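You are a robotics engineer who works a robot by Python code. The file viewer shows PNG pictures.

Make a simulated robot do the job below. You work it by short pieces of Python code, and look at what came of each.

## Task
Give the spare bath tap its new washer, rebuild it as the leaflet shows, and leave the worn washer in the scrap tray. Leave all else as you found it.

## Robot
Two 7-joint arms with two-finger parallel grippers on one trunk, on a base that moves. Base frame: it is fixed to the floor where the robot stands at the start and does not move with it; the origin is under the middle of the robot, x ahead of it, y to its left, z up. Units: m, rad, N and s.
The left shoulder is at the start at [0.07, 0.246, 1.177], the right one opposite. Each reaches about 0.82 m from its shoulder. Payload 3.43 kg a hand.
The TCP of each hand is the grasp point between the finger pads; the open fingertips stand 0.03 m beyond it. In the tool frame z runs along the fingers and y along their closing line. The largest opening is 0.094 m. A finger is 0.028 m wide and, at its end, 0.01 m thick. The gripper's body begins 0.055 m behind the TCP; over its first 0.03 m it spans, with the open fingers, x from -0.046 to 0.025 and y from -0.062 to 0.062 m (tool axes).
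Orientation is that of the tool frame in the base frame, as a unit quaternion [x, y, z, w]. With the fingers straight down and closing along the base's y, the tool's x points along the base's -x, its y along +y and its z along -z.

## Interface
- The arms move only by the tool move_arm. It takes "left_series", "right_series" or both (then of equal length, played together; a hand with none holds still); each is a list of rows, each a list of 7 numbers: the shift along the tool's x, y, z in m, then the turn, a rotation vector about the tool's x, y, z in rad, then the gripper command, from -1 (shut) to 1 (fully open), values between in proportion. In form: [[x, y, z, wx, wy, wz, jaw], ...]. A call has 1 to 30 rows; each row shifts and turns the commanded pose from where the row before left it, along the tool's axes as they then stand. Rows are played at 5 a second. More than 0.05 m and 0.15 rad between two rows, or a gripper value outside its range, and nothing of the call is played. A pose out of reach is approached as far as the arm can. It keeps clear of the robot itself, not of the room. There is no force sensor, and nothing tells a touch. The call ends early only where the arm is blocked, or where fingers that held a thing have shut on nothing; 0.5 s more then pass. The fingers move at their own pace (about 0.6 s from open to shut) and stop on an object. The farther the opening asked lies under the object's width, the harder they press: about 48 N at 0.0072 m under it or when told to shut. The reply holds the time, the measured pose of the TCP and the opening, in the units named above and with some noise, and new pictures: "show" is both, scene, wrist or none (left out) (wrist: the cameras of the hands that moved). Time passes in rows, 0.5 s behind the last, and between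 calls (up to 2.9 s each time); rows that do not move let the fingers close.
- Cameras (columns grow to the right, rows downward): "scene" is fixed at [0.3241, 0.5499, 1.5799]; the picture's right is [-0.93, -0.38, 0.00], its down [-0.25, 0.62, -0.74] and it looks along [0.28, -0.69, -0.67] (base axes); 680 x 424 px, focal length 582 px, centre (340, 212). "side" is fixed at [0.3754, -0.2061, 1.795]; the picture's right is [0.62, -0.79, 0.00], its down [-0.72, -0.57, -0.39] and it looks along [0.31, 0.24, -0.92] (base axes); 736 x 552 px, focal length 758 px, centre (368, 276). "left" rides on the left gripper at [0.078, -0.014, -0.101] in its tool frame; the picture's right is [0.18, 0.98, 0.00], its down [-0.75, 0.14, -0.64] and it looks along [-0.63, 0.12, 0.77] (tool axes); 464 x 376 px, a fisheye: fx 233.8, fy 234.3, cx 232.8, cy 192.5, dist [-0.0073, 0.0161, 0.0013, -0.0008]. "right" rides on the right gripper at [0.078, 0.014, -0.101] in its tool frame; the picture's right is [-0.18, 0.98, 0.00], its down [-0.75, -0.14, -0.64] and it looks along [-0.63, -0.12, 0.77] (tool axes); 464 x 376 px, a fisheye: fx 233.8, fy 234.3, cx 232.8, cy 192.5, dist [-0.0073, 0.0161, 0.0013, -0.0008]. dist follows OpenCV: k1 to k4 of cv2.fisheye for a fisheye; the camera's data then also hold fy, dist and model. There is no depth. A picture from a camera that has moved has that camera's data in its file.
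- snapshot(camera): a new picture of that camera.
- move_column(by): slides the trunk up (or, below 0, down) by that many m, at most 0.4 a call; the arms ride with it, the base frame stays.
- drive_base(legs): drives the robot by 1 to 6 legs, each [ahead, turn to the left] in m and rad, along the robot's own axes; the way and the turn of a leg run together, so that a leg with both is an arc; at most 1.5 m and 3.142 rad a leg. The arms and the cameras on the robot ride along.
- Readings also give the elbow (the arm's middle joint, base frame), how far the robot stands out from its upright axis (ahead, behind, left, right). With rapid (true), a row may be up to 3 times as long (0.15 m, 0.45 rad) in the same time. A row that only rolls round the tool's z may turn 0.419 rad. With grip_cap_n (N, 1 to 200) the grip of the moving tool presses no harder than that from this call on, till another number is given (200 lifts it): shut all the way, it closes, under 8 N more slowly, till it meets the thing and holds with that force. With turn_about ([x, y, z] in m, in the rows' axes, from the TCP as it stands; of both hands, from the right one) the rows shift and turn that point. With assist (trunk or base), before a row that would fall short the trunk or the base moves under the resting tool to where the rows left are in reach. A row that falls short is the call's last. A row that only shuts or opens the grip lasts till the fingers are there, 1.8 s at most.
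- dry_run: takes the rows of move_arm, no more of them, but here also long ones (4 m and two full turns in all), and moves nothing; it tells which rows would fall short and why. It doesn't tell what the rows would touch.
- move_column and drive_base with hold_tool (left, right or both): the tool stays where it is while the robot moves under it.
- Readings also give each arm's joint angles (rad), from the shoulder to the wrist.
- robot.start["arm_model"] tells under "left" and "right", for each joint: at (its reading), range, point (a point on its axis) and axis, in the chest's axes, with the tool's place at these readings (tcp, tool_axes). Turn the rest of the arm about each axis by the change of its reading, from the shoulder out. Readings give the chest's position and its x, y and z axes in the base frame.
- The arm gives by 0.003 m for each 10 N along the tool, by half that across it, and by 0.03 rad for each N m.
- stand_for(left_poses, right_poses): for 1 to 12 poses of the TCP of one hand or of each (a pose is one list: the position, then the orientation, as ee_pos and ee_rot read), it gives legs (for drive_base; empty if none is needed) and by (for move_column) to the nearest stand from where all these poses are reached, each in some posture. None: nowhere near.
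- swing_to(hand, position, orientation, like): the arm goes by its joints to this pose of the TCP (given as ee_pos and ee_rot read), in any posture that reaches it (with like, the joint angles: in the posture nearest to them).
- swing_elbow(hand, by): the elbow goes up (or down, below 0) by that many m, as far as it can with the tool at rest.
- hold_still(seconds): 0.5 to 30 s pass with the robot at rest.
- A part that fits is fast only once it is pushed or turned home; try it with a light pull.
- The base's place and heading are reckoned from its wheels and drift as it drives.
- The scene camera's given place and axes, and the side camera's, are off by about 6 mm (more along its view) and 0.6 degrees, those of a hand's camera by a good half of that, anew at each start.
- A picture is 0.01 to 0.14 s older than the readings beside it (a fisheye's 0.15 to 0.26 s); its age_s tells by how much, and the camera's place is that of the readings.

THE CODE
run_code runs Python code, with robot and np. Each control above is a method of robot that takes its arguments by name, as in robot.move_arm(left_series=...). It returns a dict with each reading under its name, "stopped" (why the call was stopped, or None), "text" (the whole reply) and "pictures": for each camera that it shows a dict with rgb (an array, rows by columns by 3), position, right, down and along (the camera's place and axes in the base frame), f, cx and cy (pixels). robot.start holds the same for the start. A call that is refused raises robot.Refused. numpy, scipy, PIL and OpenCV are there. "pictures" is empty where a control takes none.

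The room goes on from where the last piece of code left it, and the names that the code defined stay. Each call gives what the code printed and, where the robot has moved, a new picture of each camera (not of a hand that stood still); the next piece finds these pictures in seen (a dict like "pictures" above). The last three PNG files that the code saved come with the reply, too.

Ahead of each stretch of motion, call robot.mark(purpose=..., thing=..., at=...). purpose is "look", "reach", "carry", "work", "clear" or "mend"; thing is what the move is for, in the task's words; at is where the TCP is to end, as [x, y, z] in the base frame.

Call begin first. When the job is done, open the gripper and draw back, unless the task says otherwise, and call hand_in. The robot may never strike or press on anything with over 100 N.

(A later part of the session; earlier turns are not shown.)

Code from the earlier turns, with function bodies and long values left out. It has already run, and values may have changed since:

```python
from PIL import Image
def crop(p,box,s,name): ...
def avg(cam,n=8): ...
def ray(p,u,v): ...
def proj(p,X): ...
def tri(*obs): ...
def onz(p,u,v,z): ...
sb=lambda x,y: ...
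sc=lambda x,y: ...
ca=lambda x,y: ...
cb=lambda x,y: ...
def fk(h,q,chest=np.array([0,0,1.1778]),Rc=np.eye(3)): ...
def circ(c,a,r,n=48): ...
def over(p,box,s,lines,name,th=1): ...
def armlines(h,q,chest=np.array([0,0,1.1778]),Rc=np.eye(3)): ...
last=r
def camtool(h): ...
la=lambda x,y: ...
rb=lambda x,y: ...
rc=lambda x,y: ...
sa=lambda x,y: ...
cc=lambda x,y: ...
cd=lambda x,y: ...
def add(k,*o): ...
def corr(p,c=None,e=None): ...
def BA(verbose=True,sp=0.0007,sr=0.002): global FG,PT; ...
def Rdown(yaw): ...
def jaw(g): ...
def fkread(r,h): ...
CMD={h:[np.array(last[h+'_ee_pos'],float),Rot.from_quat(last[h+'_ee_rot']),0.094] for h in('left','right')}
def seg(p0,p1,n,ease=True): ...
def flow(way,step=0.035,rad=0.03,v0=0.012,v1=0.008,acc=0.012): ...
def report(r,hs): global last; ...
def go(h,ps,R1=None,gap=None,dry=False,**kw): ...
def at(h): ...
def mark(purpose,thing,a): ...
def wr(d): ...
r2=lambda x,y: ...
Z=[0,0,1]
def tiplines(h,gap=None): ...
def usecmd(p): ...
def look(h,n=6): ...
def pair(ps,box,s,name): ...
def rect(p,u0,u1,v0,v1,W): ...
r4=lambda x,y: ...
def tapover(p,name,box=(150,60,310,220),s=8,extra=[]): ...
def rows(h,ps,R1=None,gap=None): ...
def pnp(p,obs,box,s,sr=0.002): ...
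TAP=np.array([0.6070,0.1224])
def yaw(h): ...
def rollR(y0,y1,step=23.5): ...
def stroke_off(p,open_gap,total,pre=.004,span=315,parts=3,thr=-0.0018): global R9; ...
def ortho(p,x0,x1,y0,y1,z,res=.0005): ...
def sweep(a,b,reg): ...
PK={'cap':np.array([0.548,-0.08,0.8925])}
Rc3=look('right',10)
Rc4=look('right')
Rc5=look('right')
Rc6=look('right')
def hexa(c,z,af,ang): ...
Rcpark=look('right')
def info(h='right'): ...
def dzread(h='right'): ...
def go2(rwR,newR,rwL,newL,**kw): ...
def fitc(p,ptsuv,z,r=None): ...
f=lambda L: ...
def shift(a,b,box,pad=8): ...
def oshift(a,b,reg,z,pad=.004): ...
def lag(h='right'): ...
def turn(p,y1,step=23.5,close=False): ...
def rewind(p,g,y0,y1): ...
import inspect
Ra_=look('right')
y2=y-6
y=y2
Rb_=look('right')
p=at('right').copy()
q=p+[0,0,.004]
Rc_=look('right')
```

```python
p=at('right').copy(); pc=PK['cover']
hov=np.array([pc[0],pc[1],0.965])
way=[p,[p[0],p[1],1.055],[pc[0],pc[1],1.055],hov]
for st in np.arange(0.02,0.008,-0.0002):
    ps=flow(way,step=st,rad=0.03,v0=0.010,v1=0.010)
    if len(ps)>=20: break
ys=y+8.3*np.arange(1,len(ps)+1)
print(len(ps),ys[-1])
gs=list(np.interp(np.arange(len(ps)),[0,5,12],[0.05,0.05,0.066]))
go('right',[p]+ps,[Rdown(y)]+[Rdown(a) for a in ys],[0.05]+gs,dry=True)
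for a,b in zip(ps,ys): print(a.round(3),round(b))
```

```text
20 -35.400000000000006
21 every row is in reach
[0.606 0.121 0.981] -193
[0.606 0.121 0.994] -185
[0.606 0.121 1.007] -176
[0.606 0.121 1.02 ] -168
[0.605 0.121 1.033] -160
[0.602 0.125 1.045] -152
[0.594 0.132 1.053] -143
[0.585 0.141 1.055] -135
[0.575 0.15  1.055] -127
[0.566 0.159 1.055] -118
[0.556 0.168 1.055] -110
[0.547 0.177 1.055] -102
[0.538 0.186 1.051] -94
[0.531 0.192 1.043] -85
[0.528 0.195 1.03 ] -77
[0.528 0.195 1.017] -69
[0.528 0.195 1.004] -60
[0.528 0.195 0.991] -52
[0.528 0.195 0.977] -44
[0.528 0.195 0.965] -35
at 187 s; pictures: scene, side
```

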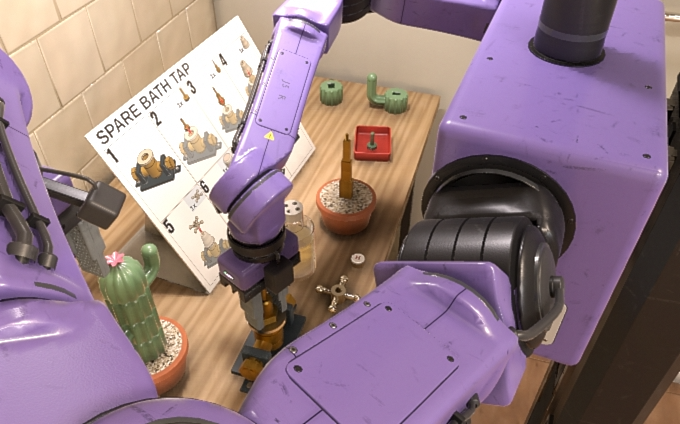

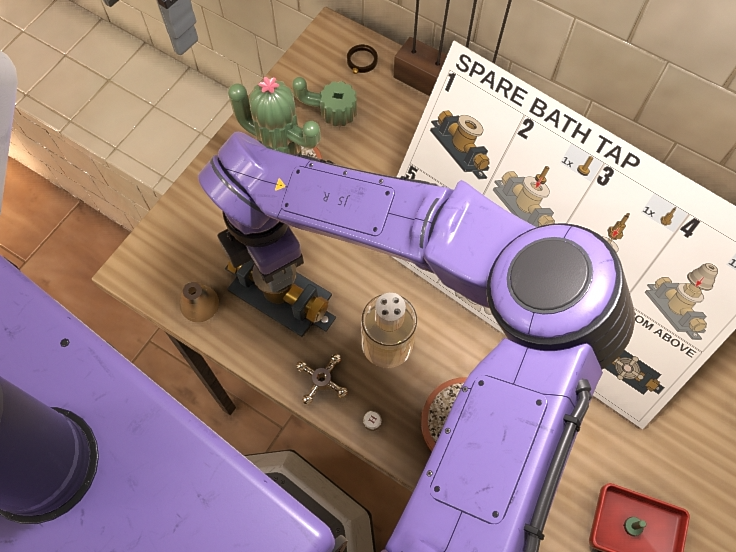

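```python
mark('clear','headgear of the spare bath tap',p)
r=go('right',[p],[Rdown(y)],[0.05])
mark('reach','cover of the spare bath tap',pc)
r=go('right',ps,[Rdown(a) for a in ys],gs); y=ys[-1]
info('right')
Rq=look('right'); crop(Rq,(120,40,360,280),4,'a.png')
```

```text
right t 187.9 cmd [0.6058 0.1208 0.9682] read-cmd [ 0.5 -0.5 -1.3] fk-cmd [ 0.9 -0.6 -1.9] rot [ 4. -3. -1.] gap 0.0506 stopped None
right t 192.3 cmd [0.528 0.195 0.965] read-cmd [ 1.7  1.3 -1.1] fk-cmd [-0.3  1.  -0.2] rot [-6. -0. -4.] gap 0.0671 stopped None
[0.5923, -0.1074, 1.2878] [1.765, -0.4, 1.215, 1.546, 1.393, 1.361, -1.031] ["right joints allow a turn about the tool's z of: [4.538, -0.175]"] [0.2681, 0.0007, 1.2463]
cam-cmd [ 2.8  2.2 -1.3]
at 192 s; pictures: scene, right, side, a.png
```

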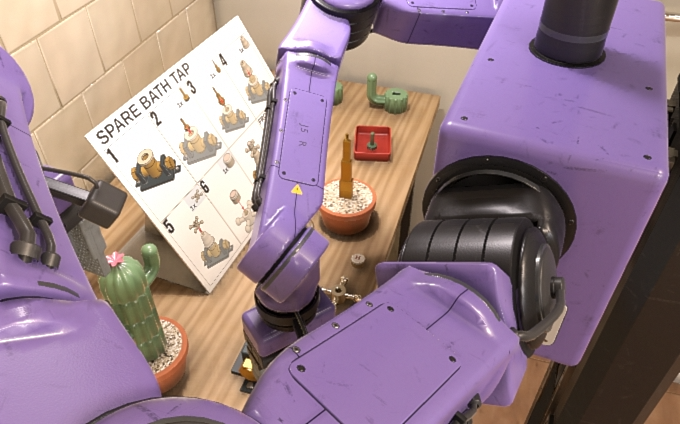

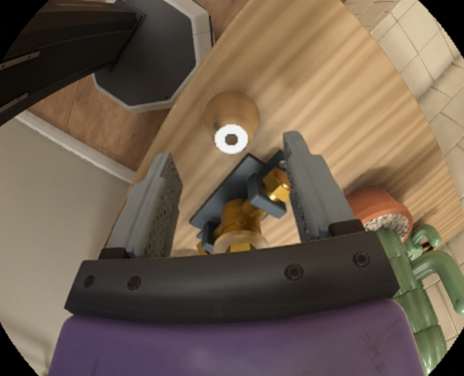

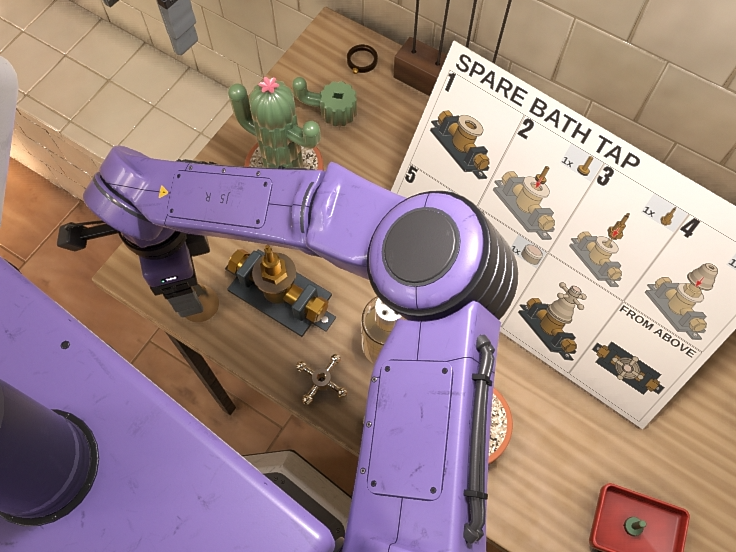

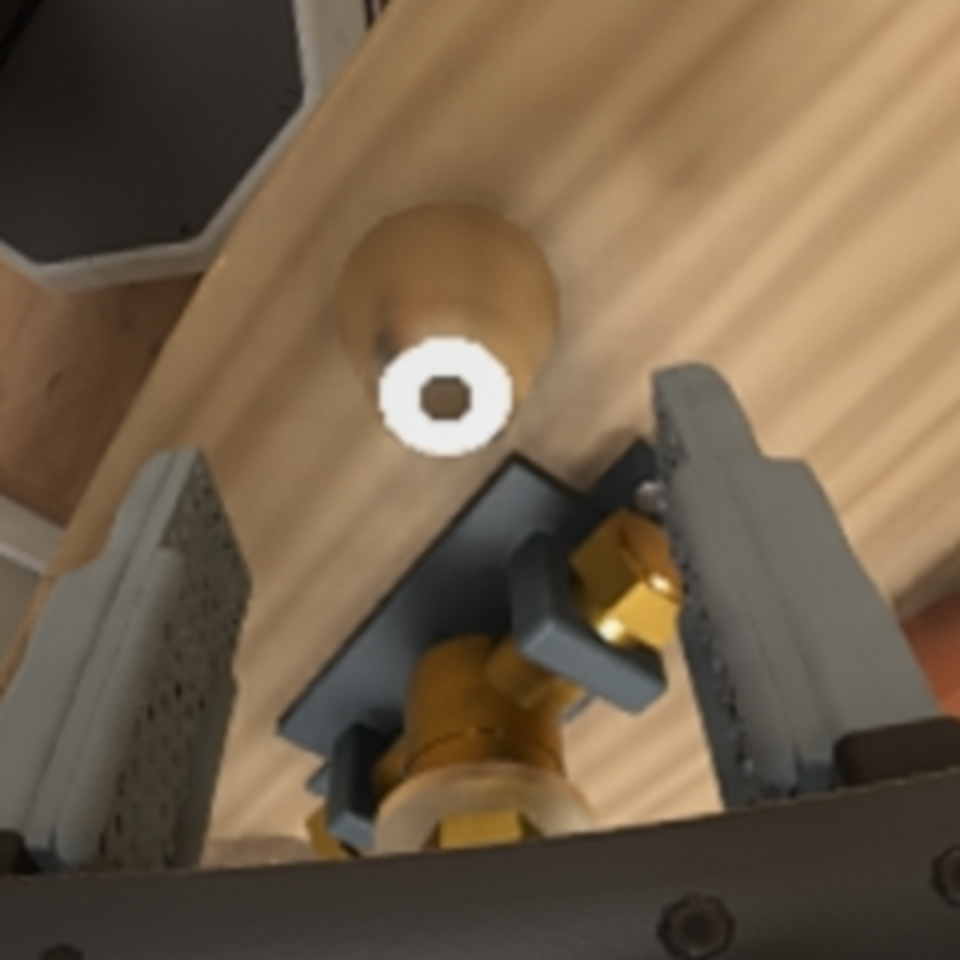

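```python
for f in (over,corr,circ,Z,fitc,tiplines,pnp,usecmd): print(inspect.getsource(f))
print(at('right'))
pair([Rcpark,Rc5,Rc6],(140,70,330,280),3,'b.png')
for R_ in (Rcpark,Rc5,Rc6,Rq): print(R_['position'],R_['raw']['position'])
```

```text
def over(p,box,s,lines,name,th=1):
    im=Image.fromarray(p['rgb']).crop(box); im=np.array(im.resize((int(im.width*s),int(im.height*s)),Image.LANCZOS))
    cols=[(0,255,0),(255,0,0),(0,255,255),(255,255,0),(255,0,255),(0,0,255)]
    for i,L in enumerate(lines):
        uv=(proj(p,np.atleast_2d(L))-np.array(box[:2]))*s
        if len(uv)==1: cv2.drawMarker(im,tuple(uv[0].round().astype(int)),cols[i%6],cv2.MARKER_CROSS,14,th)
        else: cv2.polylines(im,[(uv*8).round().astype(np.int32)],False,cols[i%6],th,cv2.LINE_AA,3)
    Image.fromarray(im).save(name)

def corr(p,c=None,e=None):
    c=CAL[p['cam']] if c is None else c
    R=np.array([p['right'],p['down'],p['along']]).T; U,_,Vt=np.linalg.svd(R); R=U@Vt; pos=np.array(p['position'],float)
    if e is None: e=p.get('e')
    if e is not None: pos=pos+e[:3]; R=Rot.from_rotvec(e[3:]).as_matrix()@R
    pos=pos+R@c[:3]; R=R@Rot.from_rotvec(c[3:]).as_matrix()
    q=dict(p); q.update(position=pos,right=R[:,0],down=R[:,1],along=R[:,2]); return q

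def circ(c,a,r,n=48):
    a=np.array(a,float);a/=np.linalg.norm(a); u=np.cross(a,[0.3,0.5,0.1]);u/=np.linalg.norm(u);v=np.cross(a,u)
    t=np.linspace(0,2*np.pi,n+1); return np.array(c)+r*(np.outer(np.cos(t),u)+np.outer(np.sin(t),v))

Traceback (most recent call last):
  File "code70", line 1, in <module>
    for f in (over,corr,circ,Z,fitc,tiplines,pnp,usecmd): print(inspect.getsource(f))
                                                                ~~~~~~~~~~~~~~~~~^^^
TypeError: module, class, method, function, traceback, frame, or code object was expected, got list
at 192 s; pictures: none, as the robot has not moved
```

```python
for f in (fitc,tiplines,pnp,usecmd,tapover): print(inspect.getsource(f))
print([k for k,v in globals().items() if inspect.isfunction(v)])
print(Z,at('right'))
pair([Rcpark,Rc5,Rc6],(140,70,330,280),3,'b.png')
for R_ in (Rcpark,Rc5,Rc6,Rq): print(R_['position'],R_['raw']['position'])
```

```text
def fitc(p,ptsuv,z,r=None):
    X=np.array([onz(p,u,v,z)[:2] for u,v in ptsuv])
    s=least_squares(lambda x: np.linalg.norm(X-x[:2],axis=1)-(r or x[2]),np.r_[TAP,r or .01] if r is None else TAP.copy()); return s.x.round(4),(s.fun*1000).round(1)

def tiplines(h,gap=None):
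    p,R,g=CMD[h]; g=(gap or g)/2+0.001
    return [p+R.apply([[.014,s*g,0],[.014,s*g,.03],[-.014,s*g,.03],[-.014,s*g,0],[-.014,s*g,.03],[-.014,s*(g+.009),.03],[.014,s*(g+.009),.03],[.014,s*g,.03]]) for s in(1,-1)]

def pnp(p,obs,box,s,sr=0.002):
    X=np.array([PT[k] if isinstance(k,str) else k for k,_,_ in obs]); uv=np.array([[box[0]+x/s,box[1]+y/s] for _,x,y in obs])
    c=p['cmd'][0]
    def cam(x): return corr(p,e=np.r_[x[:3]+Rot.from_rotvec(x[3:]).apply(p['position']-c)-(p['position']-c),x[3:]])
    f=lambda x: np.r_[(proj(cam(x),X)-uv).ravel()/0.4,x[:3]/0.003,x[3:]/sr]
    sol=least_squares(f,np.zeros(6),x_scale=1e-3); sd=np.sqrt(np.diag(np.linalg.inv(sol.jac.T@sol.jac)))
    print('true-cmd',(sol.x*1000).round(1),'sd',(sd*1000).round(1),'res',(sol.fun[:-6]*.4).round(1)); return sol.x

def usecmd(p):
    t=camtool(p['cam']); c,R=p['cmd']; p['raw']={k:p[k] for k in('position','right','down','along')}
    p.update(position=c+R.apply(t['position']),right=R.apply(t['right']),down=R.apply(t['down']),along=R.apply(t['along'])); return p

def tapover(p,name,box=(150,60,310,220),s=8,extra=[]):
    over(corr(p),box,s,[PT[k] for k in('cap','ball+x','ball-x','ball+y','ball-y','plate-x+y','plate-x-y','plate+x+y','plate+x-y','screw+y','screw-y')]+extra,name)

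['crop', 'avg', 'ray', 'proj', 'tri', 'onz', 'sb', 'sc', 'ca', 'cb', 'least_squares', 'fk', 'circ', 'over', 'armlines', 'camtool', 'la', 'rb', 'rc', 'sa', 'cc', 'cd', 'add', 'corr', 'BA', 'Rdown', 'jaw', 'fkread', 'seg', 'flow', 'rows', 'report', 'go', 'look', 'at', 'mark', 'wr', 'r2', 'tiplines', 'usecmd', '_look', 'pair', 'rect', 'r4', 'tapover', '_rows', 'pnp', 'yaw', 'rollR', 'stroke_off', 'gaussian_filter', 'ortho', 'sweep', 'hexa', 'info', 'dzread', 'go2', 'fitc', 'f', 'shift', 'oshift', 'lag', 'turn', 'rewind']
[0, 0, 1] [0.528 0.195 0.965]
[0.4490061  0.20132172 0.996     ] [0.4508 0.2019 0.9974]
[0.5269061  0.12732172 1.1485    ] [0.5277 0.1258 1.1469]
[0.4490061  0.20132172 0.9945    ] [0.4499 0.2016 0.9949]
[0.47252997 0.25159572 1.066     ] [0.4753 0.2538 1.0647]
at 192 s; pictures: b.png
```

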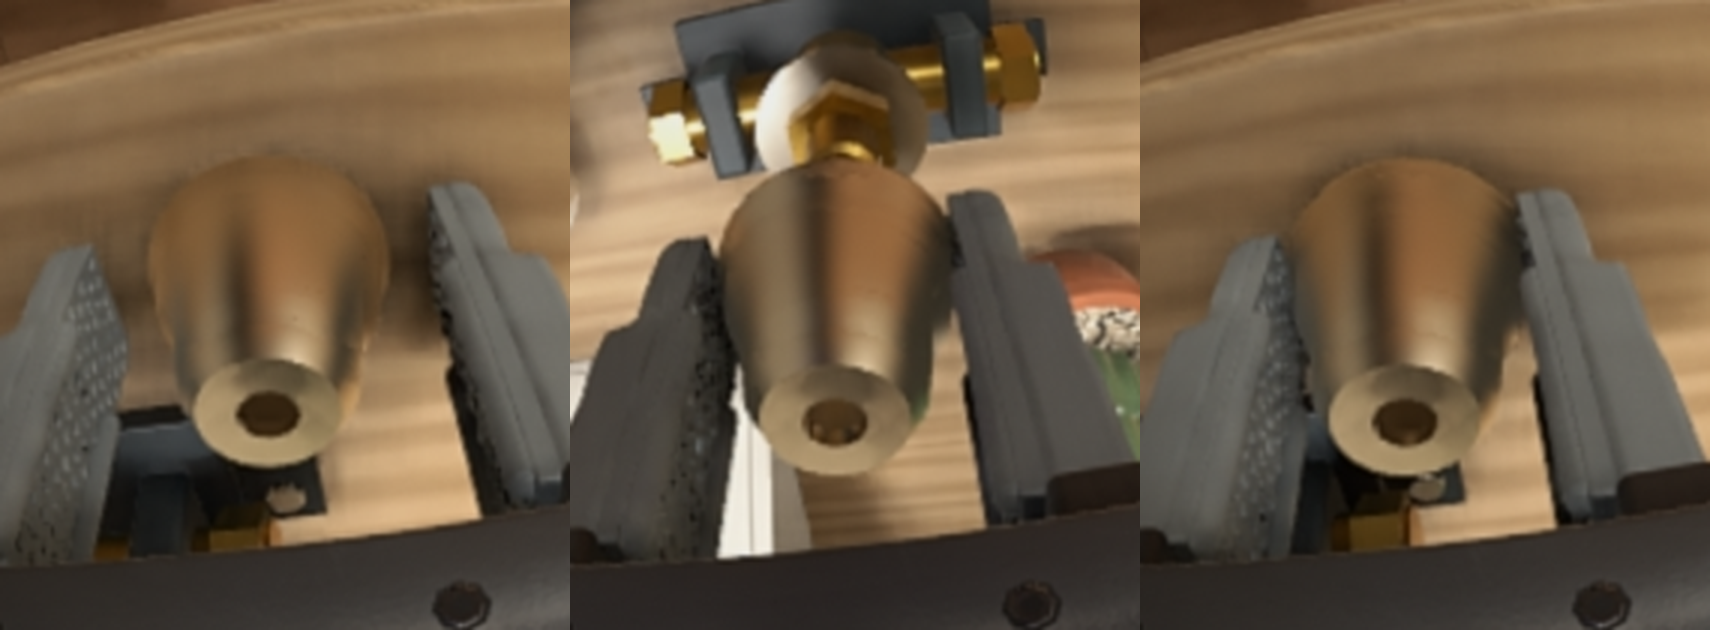

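```python
for z in (.903,.905,.907):
    print(z,onz(corr(Rq),120+446/4,40+397/4,z),onz(corr(Rcpark),140+268/3,70+413/3,z),onz(corr(Rc6),140+(1404-1140)/3,70+421/3,z))
print(fitc(corr(Rq),[(120+u/4,40+v/4) for u,v in [(336,310),(360,243),(400,212),(450,201),(500,213),(540,250),(558,305)]],.863))
p=at('right')
g=np.array([pc[0],pc[1],0.8945])
go('right',seg(p,g,5),[Rdown(a) for a in np.linspace(y,5.6,6)[1:]],0.066,dry=True)
```

```text
0.903 [0.52966843 0.19479951 0.903     ] [0.53132835 0.19490295 0.903     ] [0.5316543  0.19422813 0.903     ]
0.905 [0.52897042 0.19552968 0.905     ] [0.52943809 0.19509848 0.905     ] [0.52972177 0.19444357 0.905     ]
0.907 [0.52827241 0.19625985 0.907     ] [0.52754784 0.195294   0.907     ] [0.52778924 0.19465901 0.907     ]
(array([-295.3196,  299.0337,  420.4973]), array([ 14. ,  -1.4,  -8.2, -10.4,  -7.8,   0.5,  13.3]))
5 every row is in reach
at 192 s; pictures: scene, side
```

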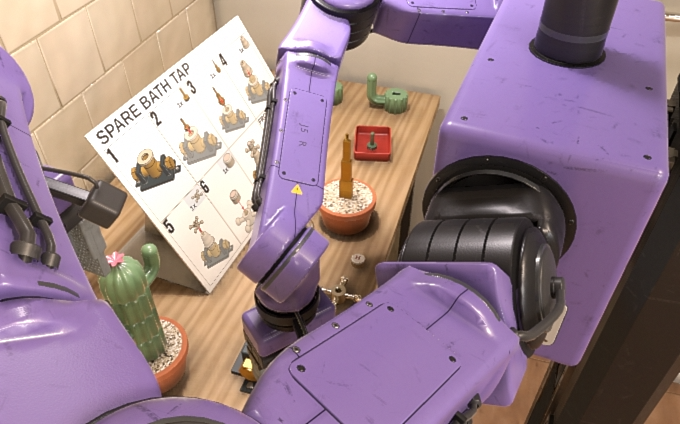

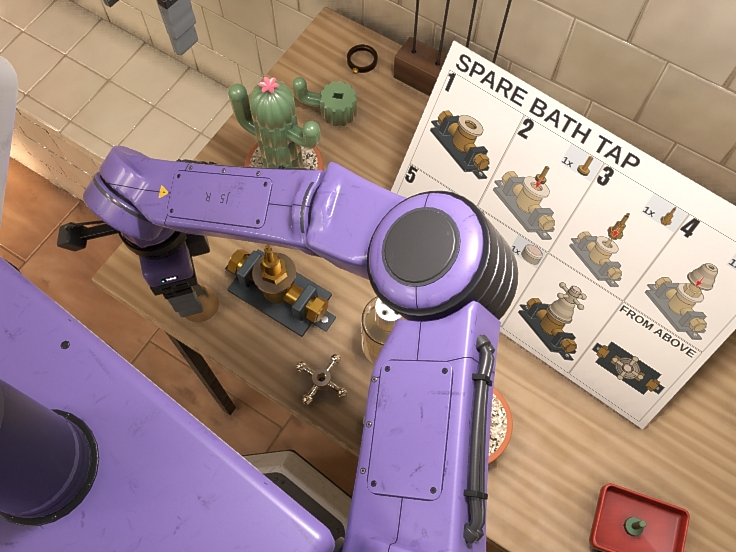

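```python
p=at('right').copy(); g=np.array([0.528,0.1955,0.8937])
mark('reach','cover of the spare bath tap',g)
ps=seg(p,g,5)
r=go('right',ps+[g,g],Rdown(y),[0.066]*6+[0],grip_cap_n=30)
info('right')
Rg=look('right'); pair([Rc6,Rg],(140,70,330,280),4,'b.png')
```

```text
right t 194.7 cmd [0.528  0.1955 0.8937] read-cmd [ 0.3  1.  -2.6] fk-cmd [-0.5 -0.7 -3.8] rot [-4.  1. -2.] gap 0.0482 stopped None
[0.59, -0.1086, 1.2015] [1.429, -0.386, 1.171, 1.442, 1.068, 1.442, -1.063] ["right joints allow a turn about the tool's z of: [4.538, -1.92]"] [0.2692, -0.0, 1.2474]
cam-cmd [ 2.   1.9 -3.3]
at 195 s; pictures: scene, right, side, b.png
```

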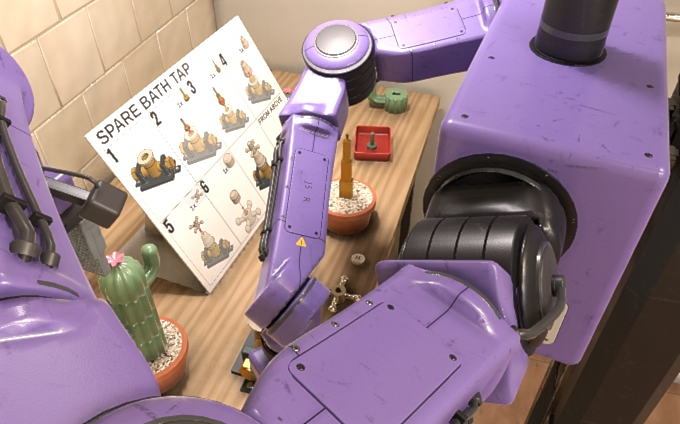

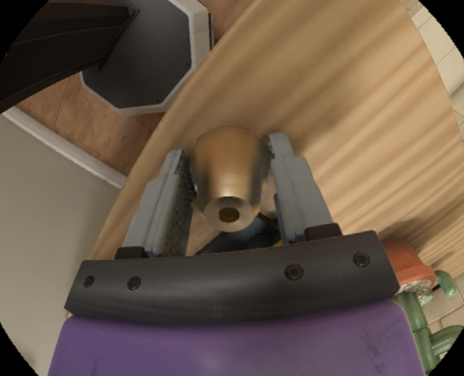

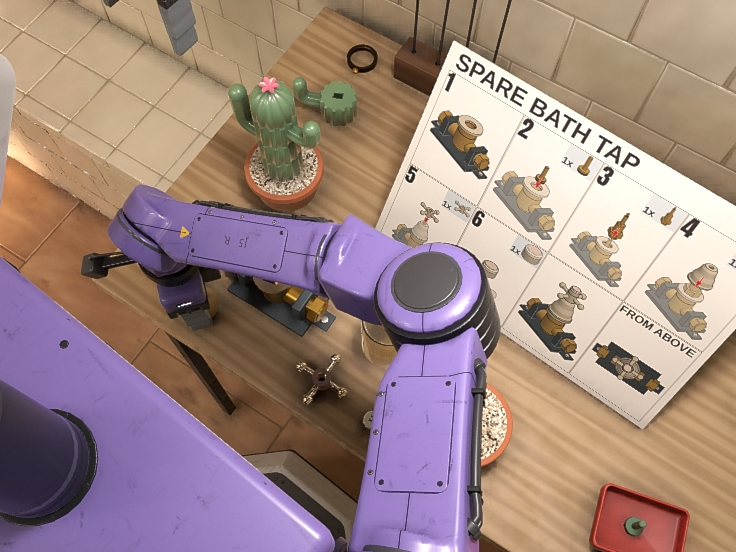

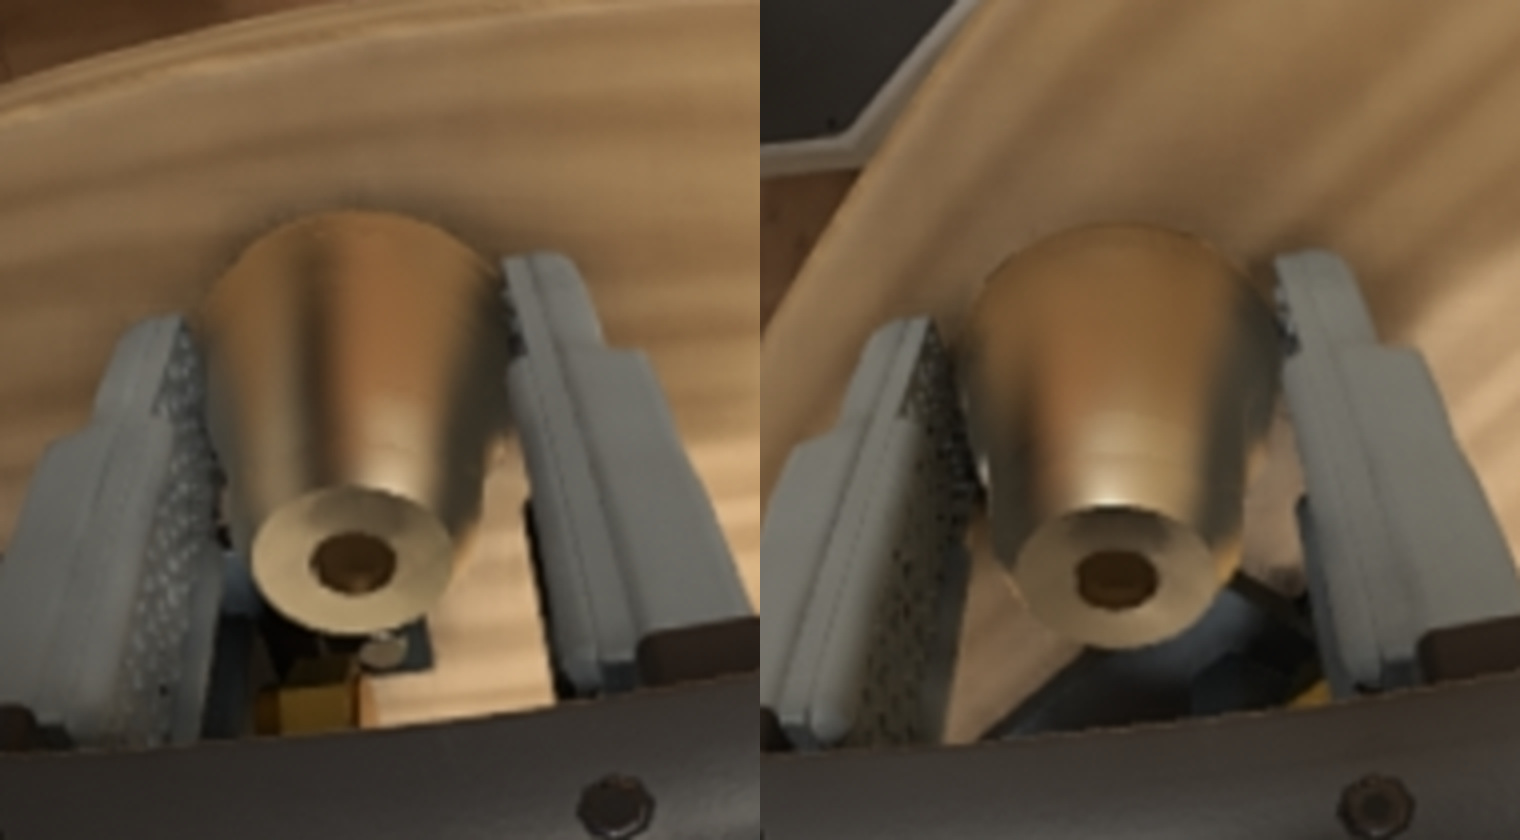

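```python
p=at('right').copy(); hv=np.array([0.6059,0.121,1.0475])
mark('carry','cover of the spare bath tap',[0.6059,0.121,0.962])
ps=flow([p,[p[0],p[1],1.05],hv],step=0.03,rad=0.045,v0=0.010,v1=0.006,acc=0.008)
n=len(ps); ys=np.interp(np.arange(1,n+1),[n-6,n],[y,5.6])
for a,b in zip(ps,ys): print(a.round(3),round(b),round(np.linalg.norm(a[:2]-TAP),3))
r=go('right',ps+[hv],[Rdown(a) for a in ys]+[Rdown(5.6)],0); y=5.6
info('right')
Rg2=look('right'); pair([Rc5,Rg2],(140,50,330,260),4,'b.png')
```

```text
[0.528 0.196 0.907] -35 0.108
[0.528 0.196 0.927] -35 0.108
[0.528 0.196 0.953] -35 0.108
[0.528 0.196 0.981] -35 0.108
[0.528 0.195 1.009] -35 0.107
[0.534 0.189 1.036] -29 0.099
[0.552 0.173 1.048] -22 0.075
[0.572 0.154 1.049] -15 0.047
[0.588 0.138 1.048] -8 0.024
[0.6   0.127 1.048] -1 0.009
[0.606 0.121 1.048] 6 0.002
right t 197.6 cmd [0.6059 0.121  1.0475] read-cmd [2.8 1.1 0.4] fk-cmd [ 1.8  0.9 -0.1] rot [ 0. -4.  0.] gap 0.0481 stopped None
[0.6232, -0.2064, 1.3083] [1.798, -0.033, 1.377, 1.714, 1.292, 1.602, -2.011] ["right joints allow a turn about the tool's z of: [5.934, -0.873]"] [0.2692, 0.0001, 1.2474]
cam-cmd [ 2.1  1.5 -1. ]
at 198 s; pictures: scene, right, side, b.png
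```

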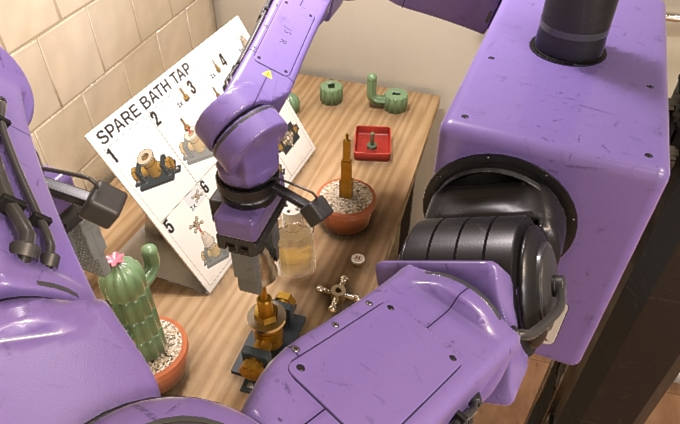

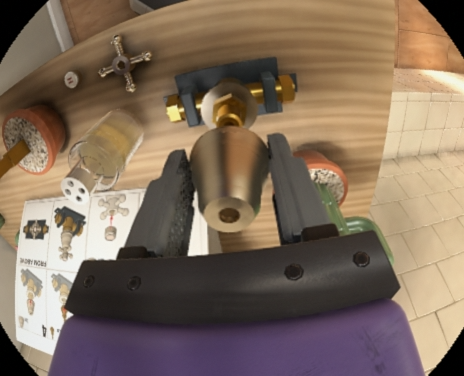

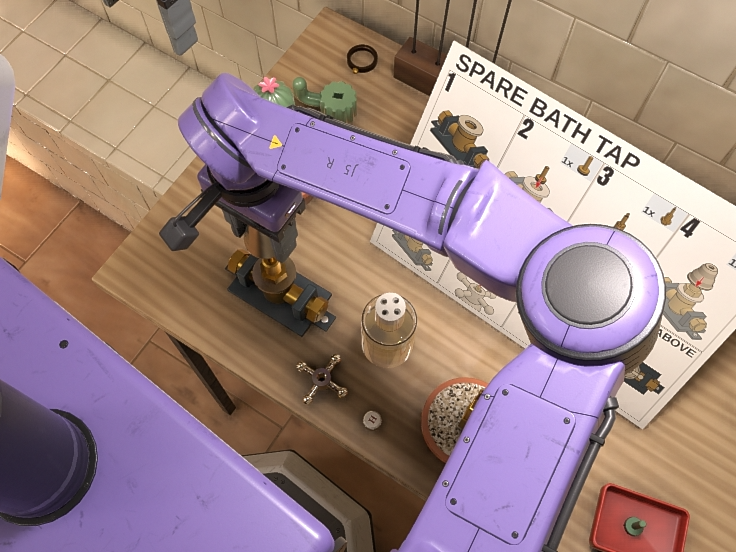

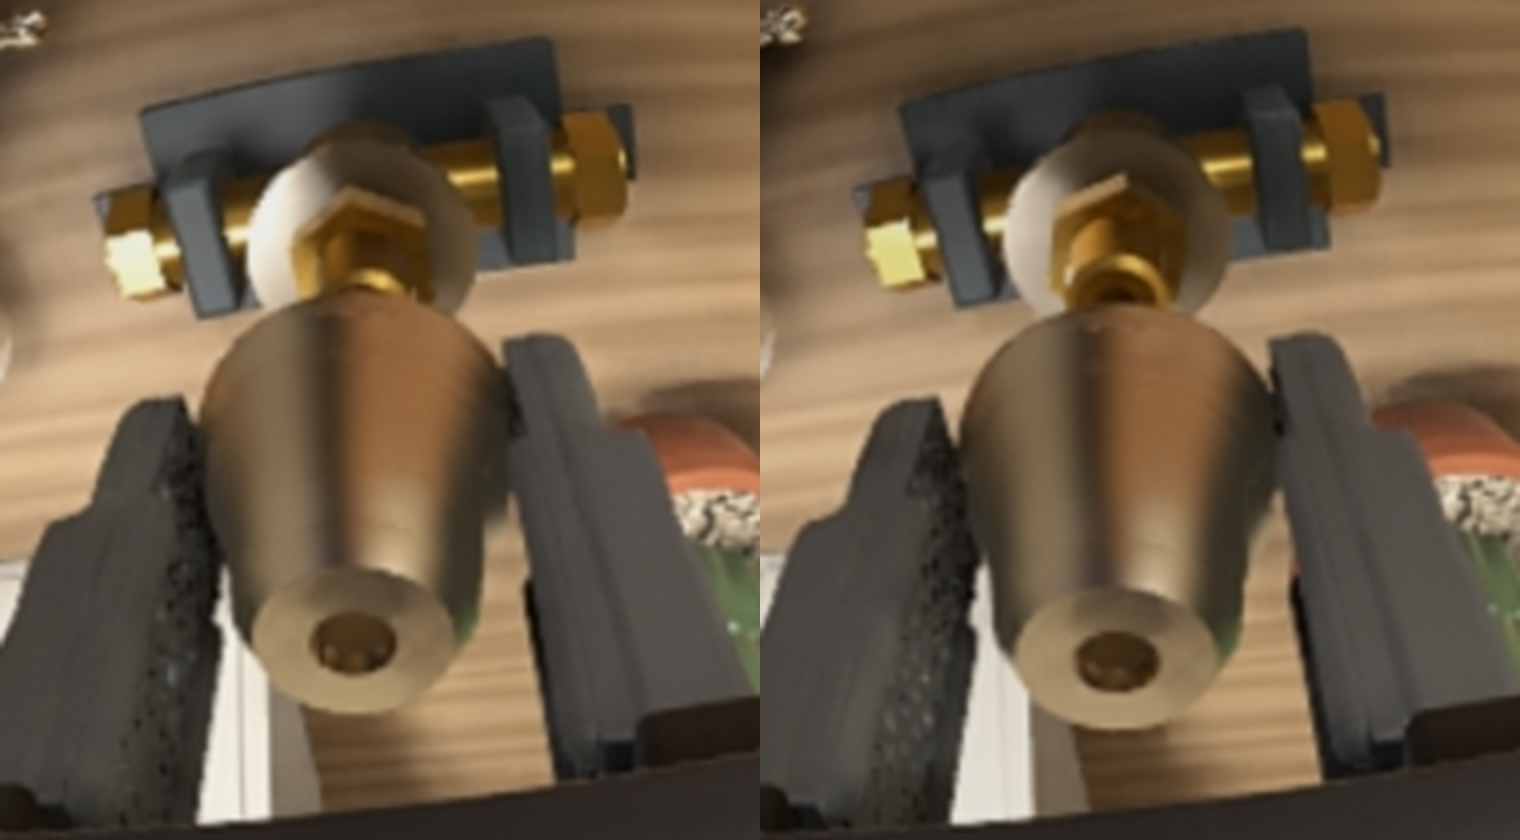

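```python
p=at('right').copy(); q=np.array([0.6052,0.1206,0.9855])
r=go('right',seg(p,q,6)+[q],Rdown(y),0)
print(dzread('right'))
Rg3=look('right'); pair([Rg2,Rg3],(190,170,270,250),9,'b.png')
```

```text
right t 199.3 cmd [0.6052 0.1206 0.9855] read-cmd [ 1.2 -1.  -2.4] fk-cmd [ 0.9 -0.9 -1.6] rot [ 0. -4.  0.] gap 0.0481 stopped None
cam-cmd [ 1.6  0.2 -1.1]
[ 0.00123851 -0.00058286 -0.001702  ]
cam-cmd [ 1.6  0.2 -1.1]
at 199 s; pictures: scene, right, side, b.png
```

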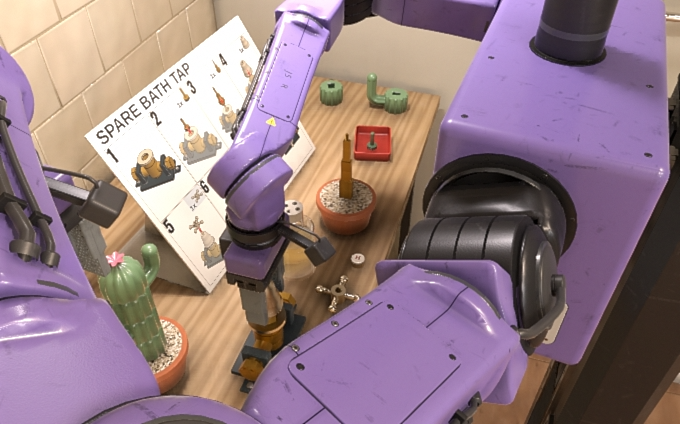

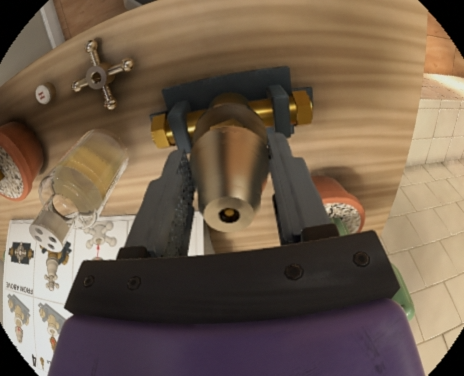

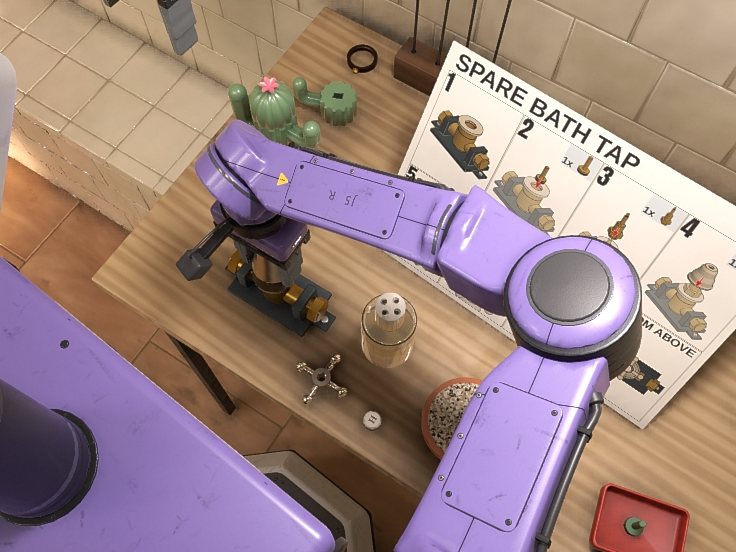

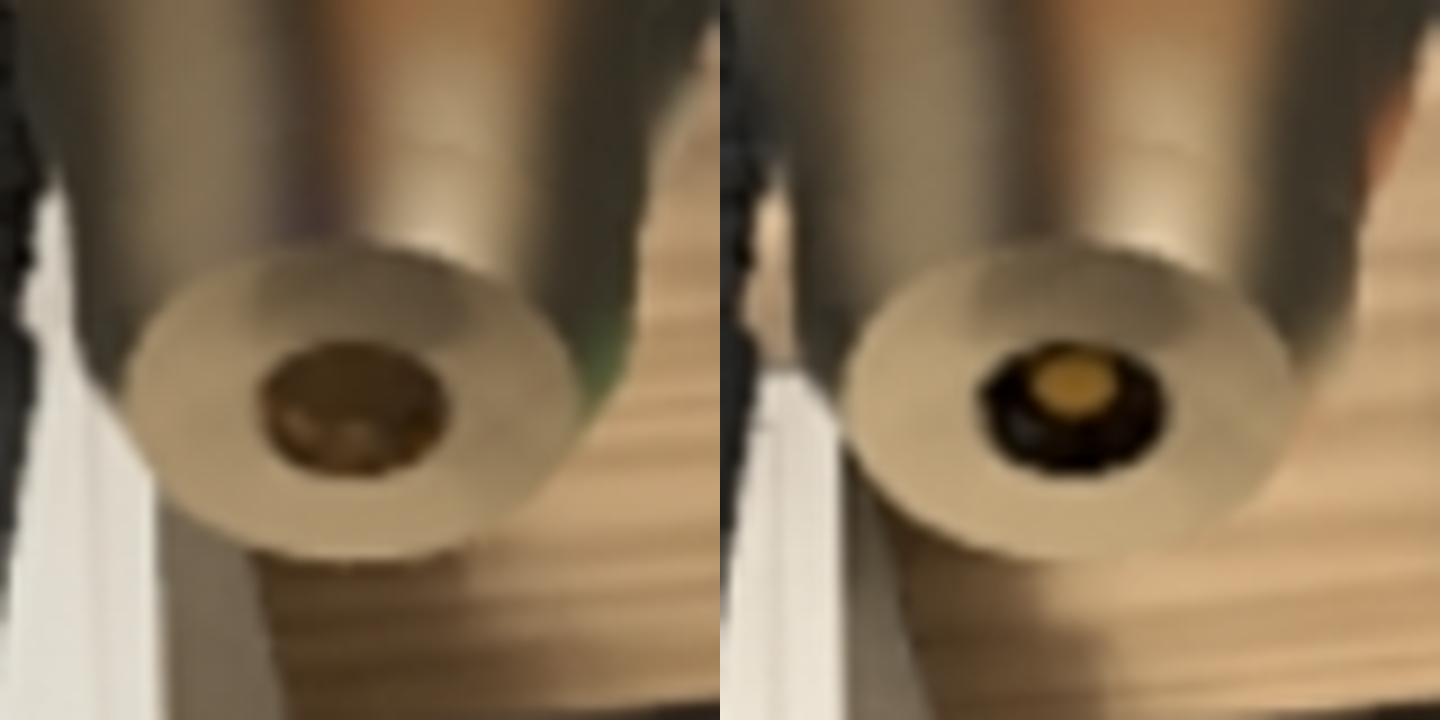

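```python
names=[k for k,v in globals().items() if isinstance(v,dict) and 'rgb' in v and v.get('cam')=='right' and 'cmd' in v]
for k in names:
    v=globals()[k]; c,R=v['cmd']; xa=R.apply([1,0,0])
    if np.linalg.norm(c[:2]-TAP)<.02: print(k,c.round(4),round(np.degrees(np.arctan2(-xa[1],-xa[0])),1),((v['raw']['position']-v['position'])*1000).round(1) if 'raw' in v else '')
pair([Rc3,Rc4,Rg3],(180,100,280,265),5.5,'b.png')
C9=look('scene'); crop(C9,(225,260,315,370),9,'a.png')
```

```text
R2 [0.6063 0.1223 1.075 ] 5.6 
R3 [0.6068 0.1223 1.028 ] 5.6 [0.7 1.2 0.8]
R4 [0.6068 0.1223 1.028 ] 5.6 [0.9 0.9 0.6]
R5 [0.6068 0.1223 1.058 ] 5.6 [ 0.3 -0.3 -0.7]
R5b [0.6068 0.1223 1.058 ] 5.6 [ 0.3 -0.3 -0.7]
R6 [0.6068 0.1223 1.028 ] -84.4 [ 1.2 -1.1  0. ]
R7 [0.607  0.1224 1.029 ] 5.6 [ 0.6 -0.  -2.2]
R8 [0.607  0.1224 1.033 ] 50.6 [ 1.6 -0.3 -6. ]
R9 [0.6059 0.1212 0.973 ] 50.6 [ 1.   0.8 -1.3]
Rprev [0.6059 0.1212 0.971 ] 50.6 [ 1.   0.4 -6.6]
Rcapfree [0.607  0.1224 1.034 ] 50.6 [ 1.1  0.7 -1.6]
Rh [0.6066 0.1224 1.0096] 5.6 [ 3.5 -1.  -1.3]
Rh1 [0.6046 0.1224 1.0091] 5.6 [ 3.5 -0.  -2.4]
Rh2 [0.6046 0.1224 1.0171] 5.6 [ 1.2  1.1 -0.6]
Rh3 [0.6046 0.1224 1.0411] 5.6 [-0.2 -0.6 -1.1]
Rc [0.6056 0.1226 0.9605] 5.6 [ 0.4  1.3 -1.9]
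Rc1 [0.6059 0.121  0.9615] 5.6 [-0.6  2.6 -2.1]
Rc2 [0.6059 0.121  0.9665] 5.6 [ 0.1  0.7 -7.9]
Rc3 [0.6059 0.121  0.9645] 50.6 [ 0.9  1.3 -0.5]
Rc4 [0.6059 0.121  0.9715] 50.6 [ 0.   0.9 -0.8]
Rc5 [0.6059 0.121  1.0475] 5.6 [ 0.8 -1.5 -1.6]
Rg1 [0.6059 0.1212 0.964 ] 170.6 [ 0.1 -1.8 -0.9]
Rg2 [0.6059 0.121  1.0475] 5.6 [ 2.1  1.5 -1. ]
Rgfree [0.6059 0.1212 0.973 ] 50.6 [ 1.   0.8 -1.3]
Rg5 [0.6059 0.1212 1.02  ] 5.6 [ 1.6  1.5 -2.3]
Ro [0.6059 0.1212 0.9645] 5.6 [-0.1  0.4  0.3]
Ro1 [0.6059 0.1212 0.9995] 5.6 [2.1 0.3 1.1]
Rk2 [0.6066 0.1215 0.989 ] 50.6 [ 0.7  1.9 -2.6]
Rk3 [0.6056 0.1202 0.9635] 50.6 [0.6 1.1 0.5]
Rs1 [0.6058 0.1208 0.9625] 110.6 [1.3 0.7 2.4]
Rs2 [0.6058 0.1208 0.9655] 50.6 [ 1.4 -0.1 -2.2]
Rs3 [0.6058 0.1208 0.9655] 50.6 [ 1.6 -0.1  0.3]
Rs4 [0.6058 0.1208 0.9632] 140.6 [3.1 1.1 0.9]
Rs5 [0.6058 0.1208 0.9642] 164.6 [ 1.7  2.3 -0.5]
Ra_ [0.6058 0.1208 0.9642] 164.6 [ 1.7  2.3 -0.5]
Rb_ [0.6058 0.1208 0.9642] 158.6 [ 1.6  2.1 -1.3]
Rc_ [0.6058 0.1208 0.9682] 158.6 [ 1.5  2.  -5.2]
Rg3 [0.6052 0.1206 0.9855] 5.6 [ 1.6  0.2 -1.1]
at 199 s; pictures: b.png, a.png
```

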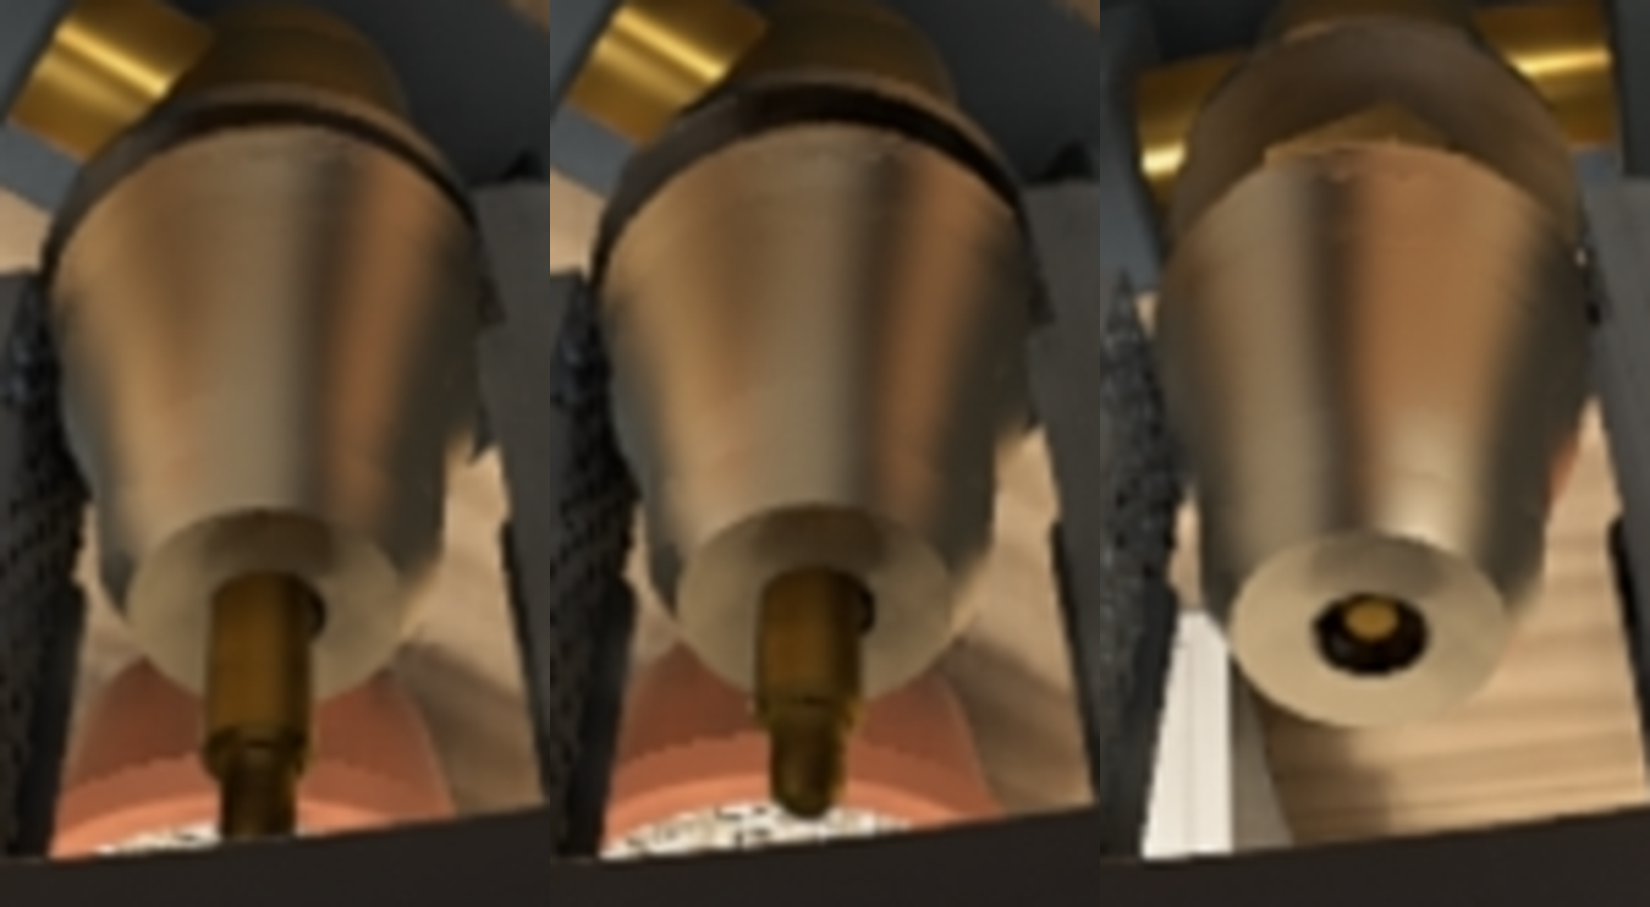

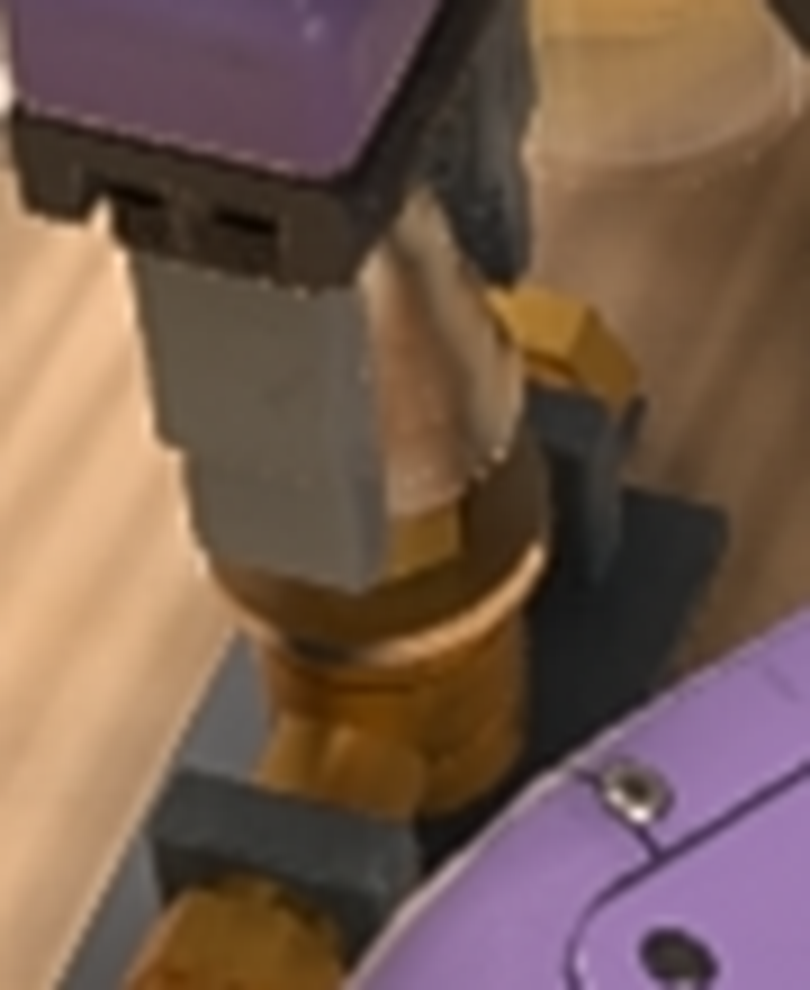

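```python
Rg3=look('right',16)
def axz(p,u,v,xy=TAP):
    c=corr(p); a=onz(c,u,v,0.9); b=onz(c,u,v,1.0); d=b-a; t=((xy-a[:2])@d[:2])/(d[:2]@d[:2]); X=a+t*d; return X.round(4)
print('Rc4 stud',axz(Rc4,226.3,245),'shoulder',axz(Rc4,226.7,229),'hole',axz(Rc4,228.7,209.6))
print('Rc3 shoulder',axz(Rc3,226.7,238),'hole',axz(Rc3,228.7,210))
print('now stud',axz(Rg3,229.3,212.4),'hole',axz(Rg3,229.2,215.4))
L=[circ([*TAP,.930],Z,.0265),circ([*TAP,.994],Z,.00415),circ([*TAP,1.001],Z,.00225)]
ims=[]
for R_ in (Rc4,Rb_,Rg3):
    q=dict(corr(R_)); q['rgb']=(255*(R_['rgb']/255.)**.55).astype(np.uint8)
    over(q,(180,90,280,265),5.5,L,'t.png'); ims.append(np.array(Image.open('t.png')))
Image.fromarray(np.hstack(ims)).save('b.png')
crop(q,(205,190,255,240),16,'a.png')
tapover(Rg3,'t.png',(140,50,330,200),6)
```

```text
cam-cmd [ 1.6  0.2 -1.1]
Rc4 stud [0.6078 0.1214 1.0039] shoulder [0.6077 0.1215 0.9949] hole [0.6073 0.1221 0.9825]
Rc3 shoulder [0.6077 0.1215 0.9931] hole [0.6073 0.1221 0.9758]
now stud [0.6068 0.1207 0.9986] hole [0.6068 0.1207 1.0006]
at 199 s; pictures: b.png, a.png, t.png
```

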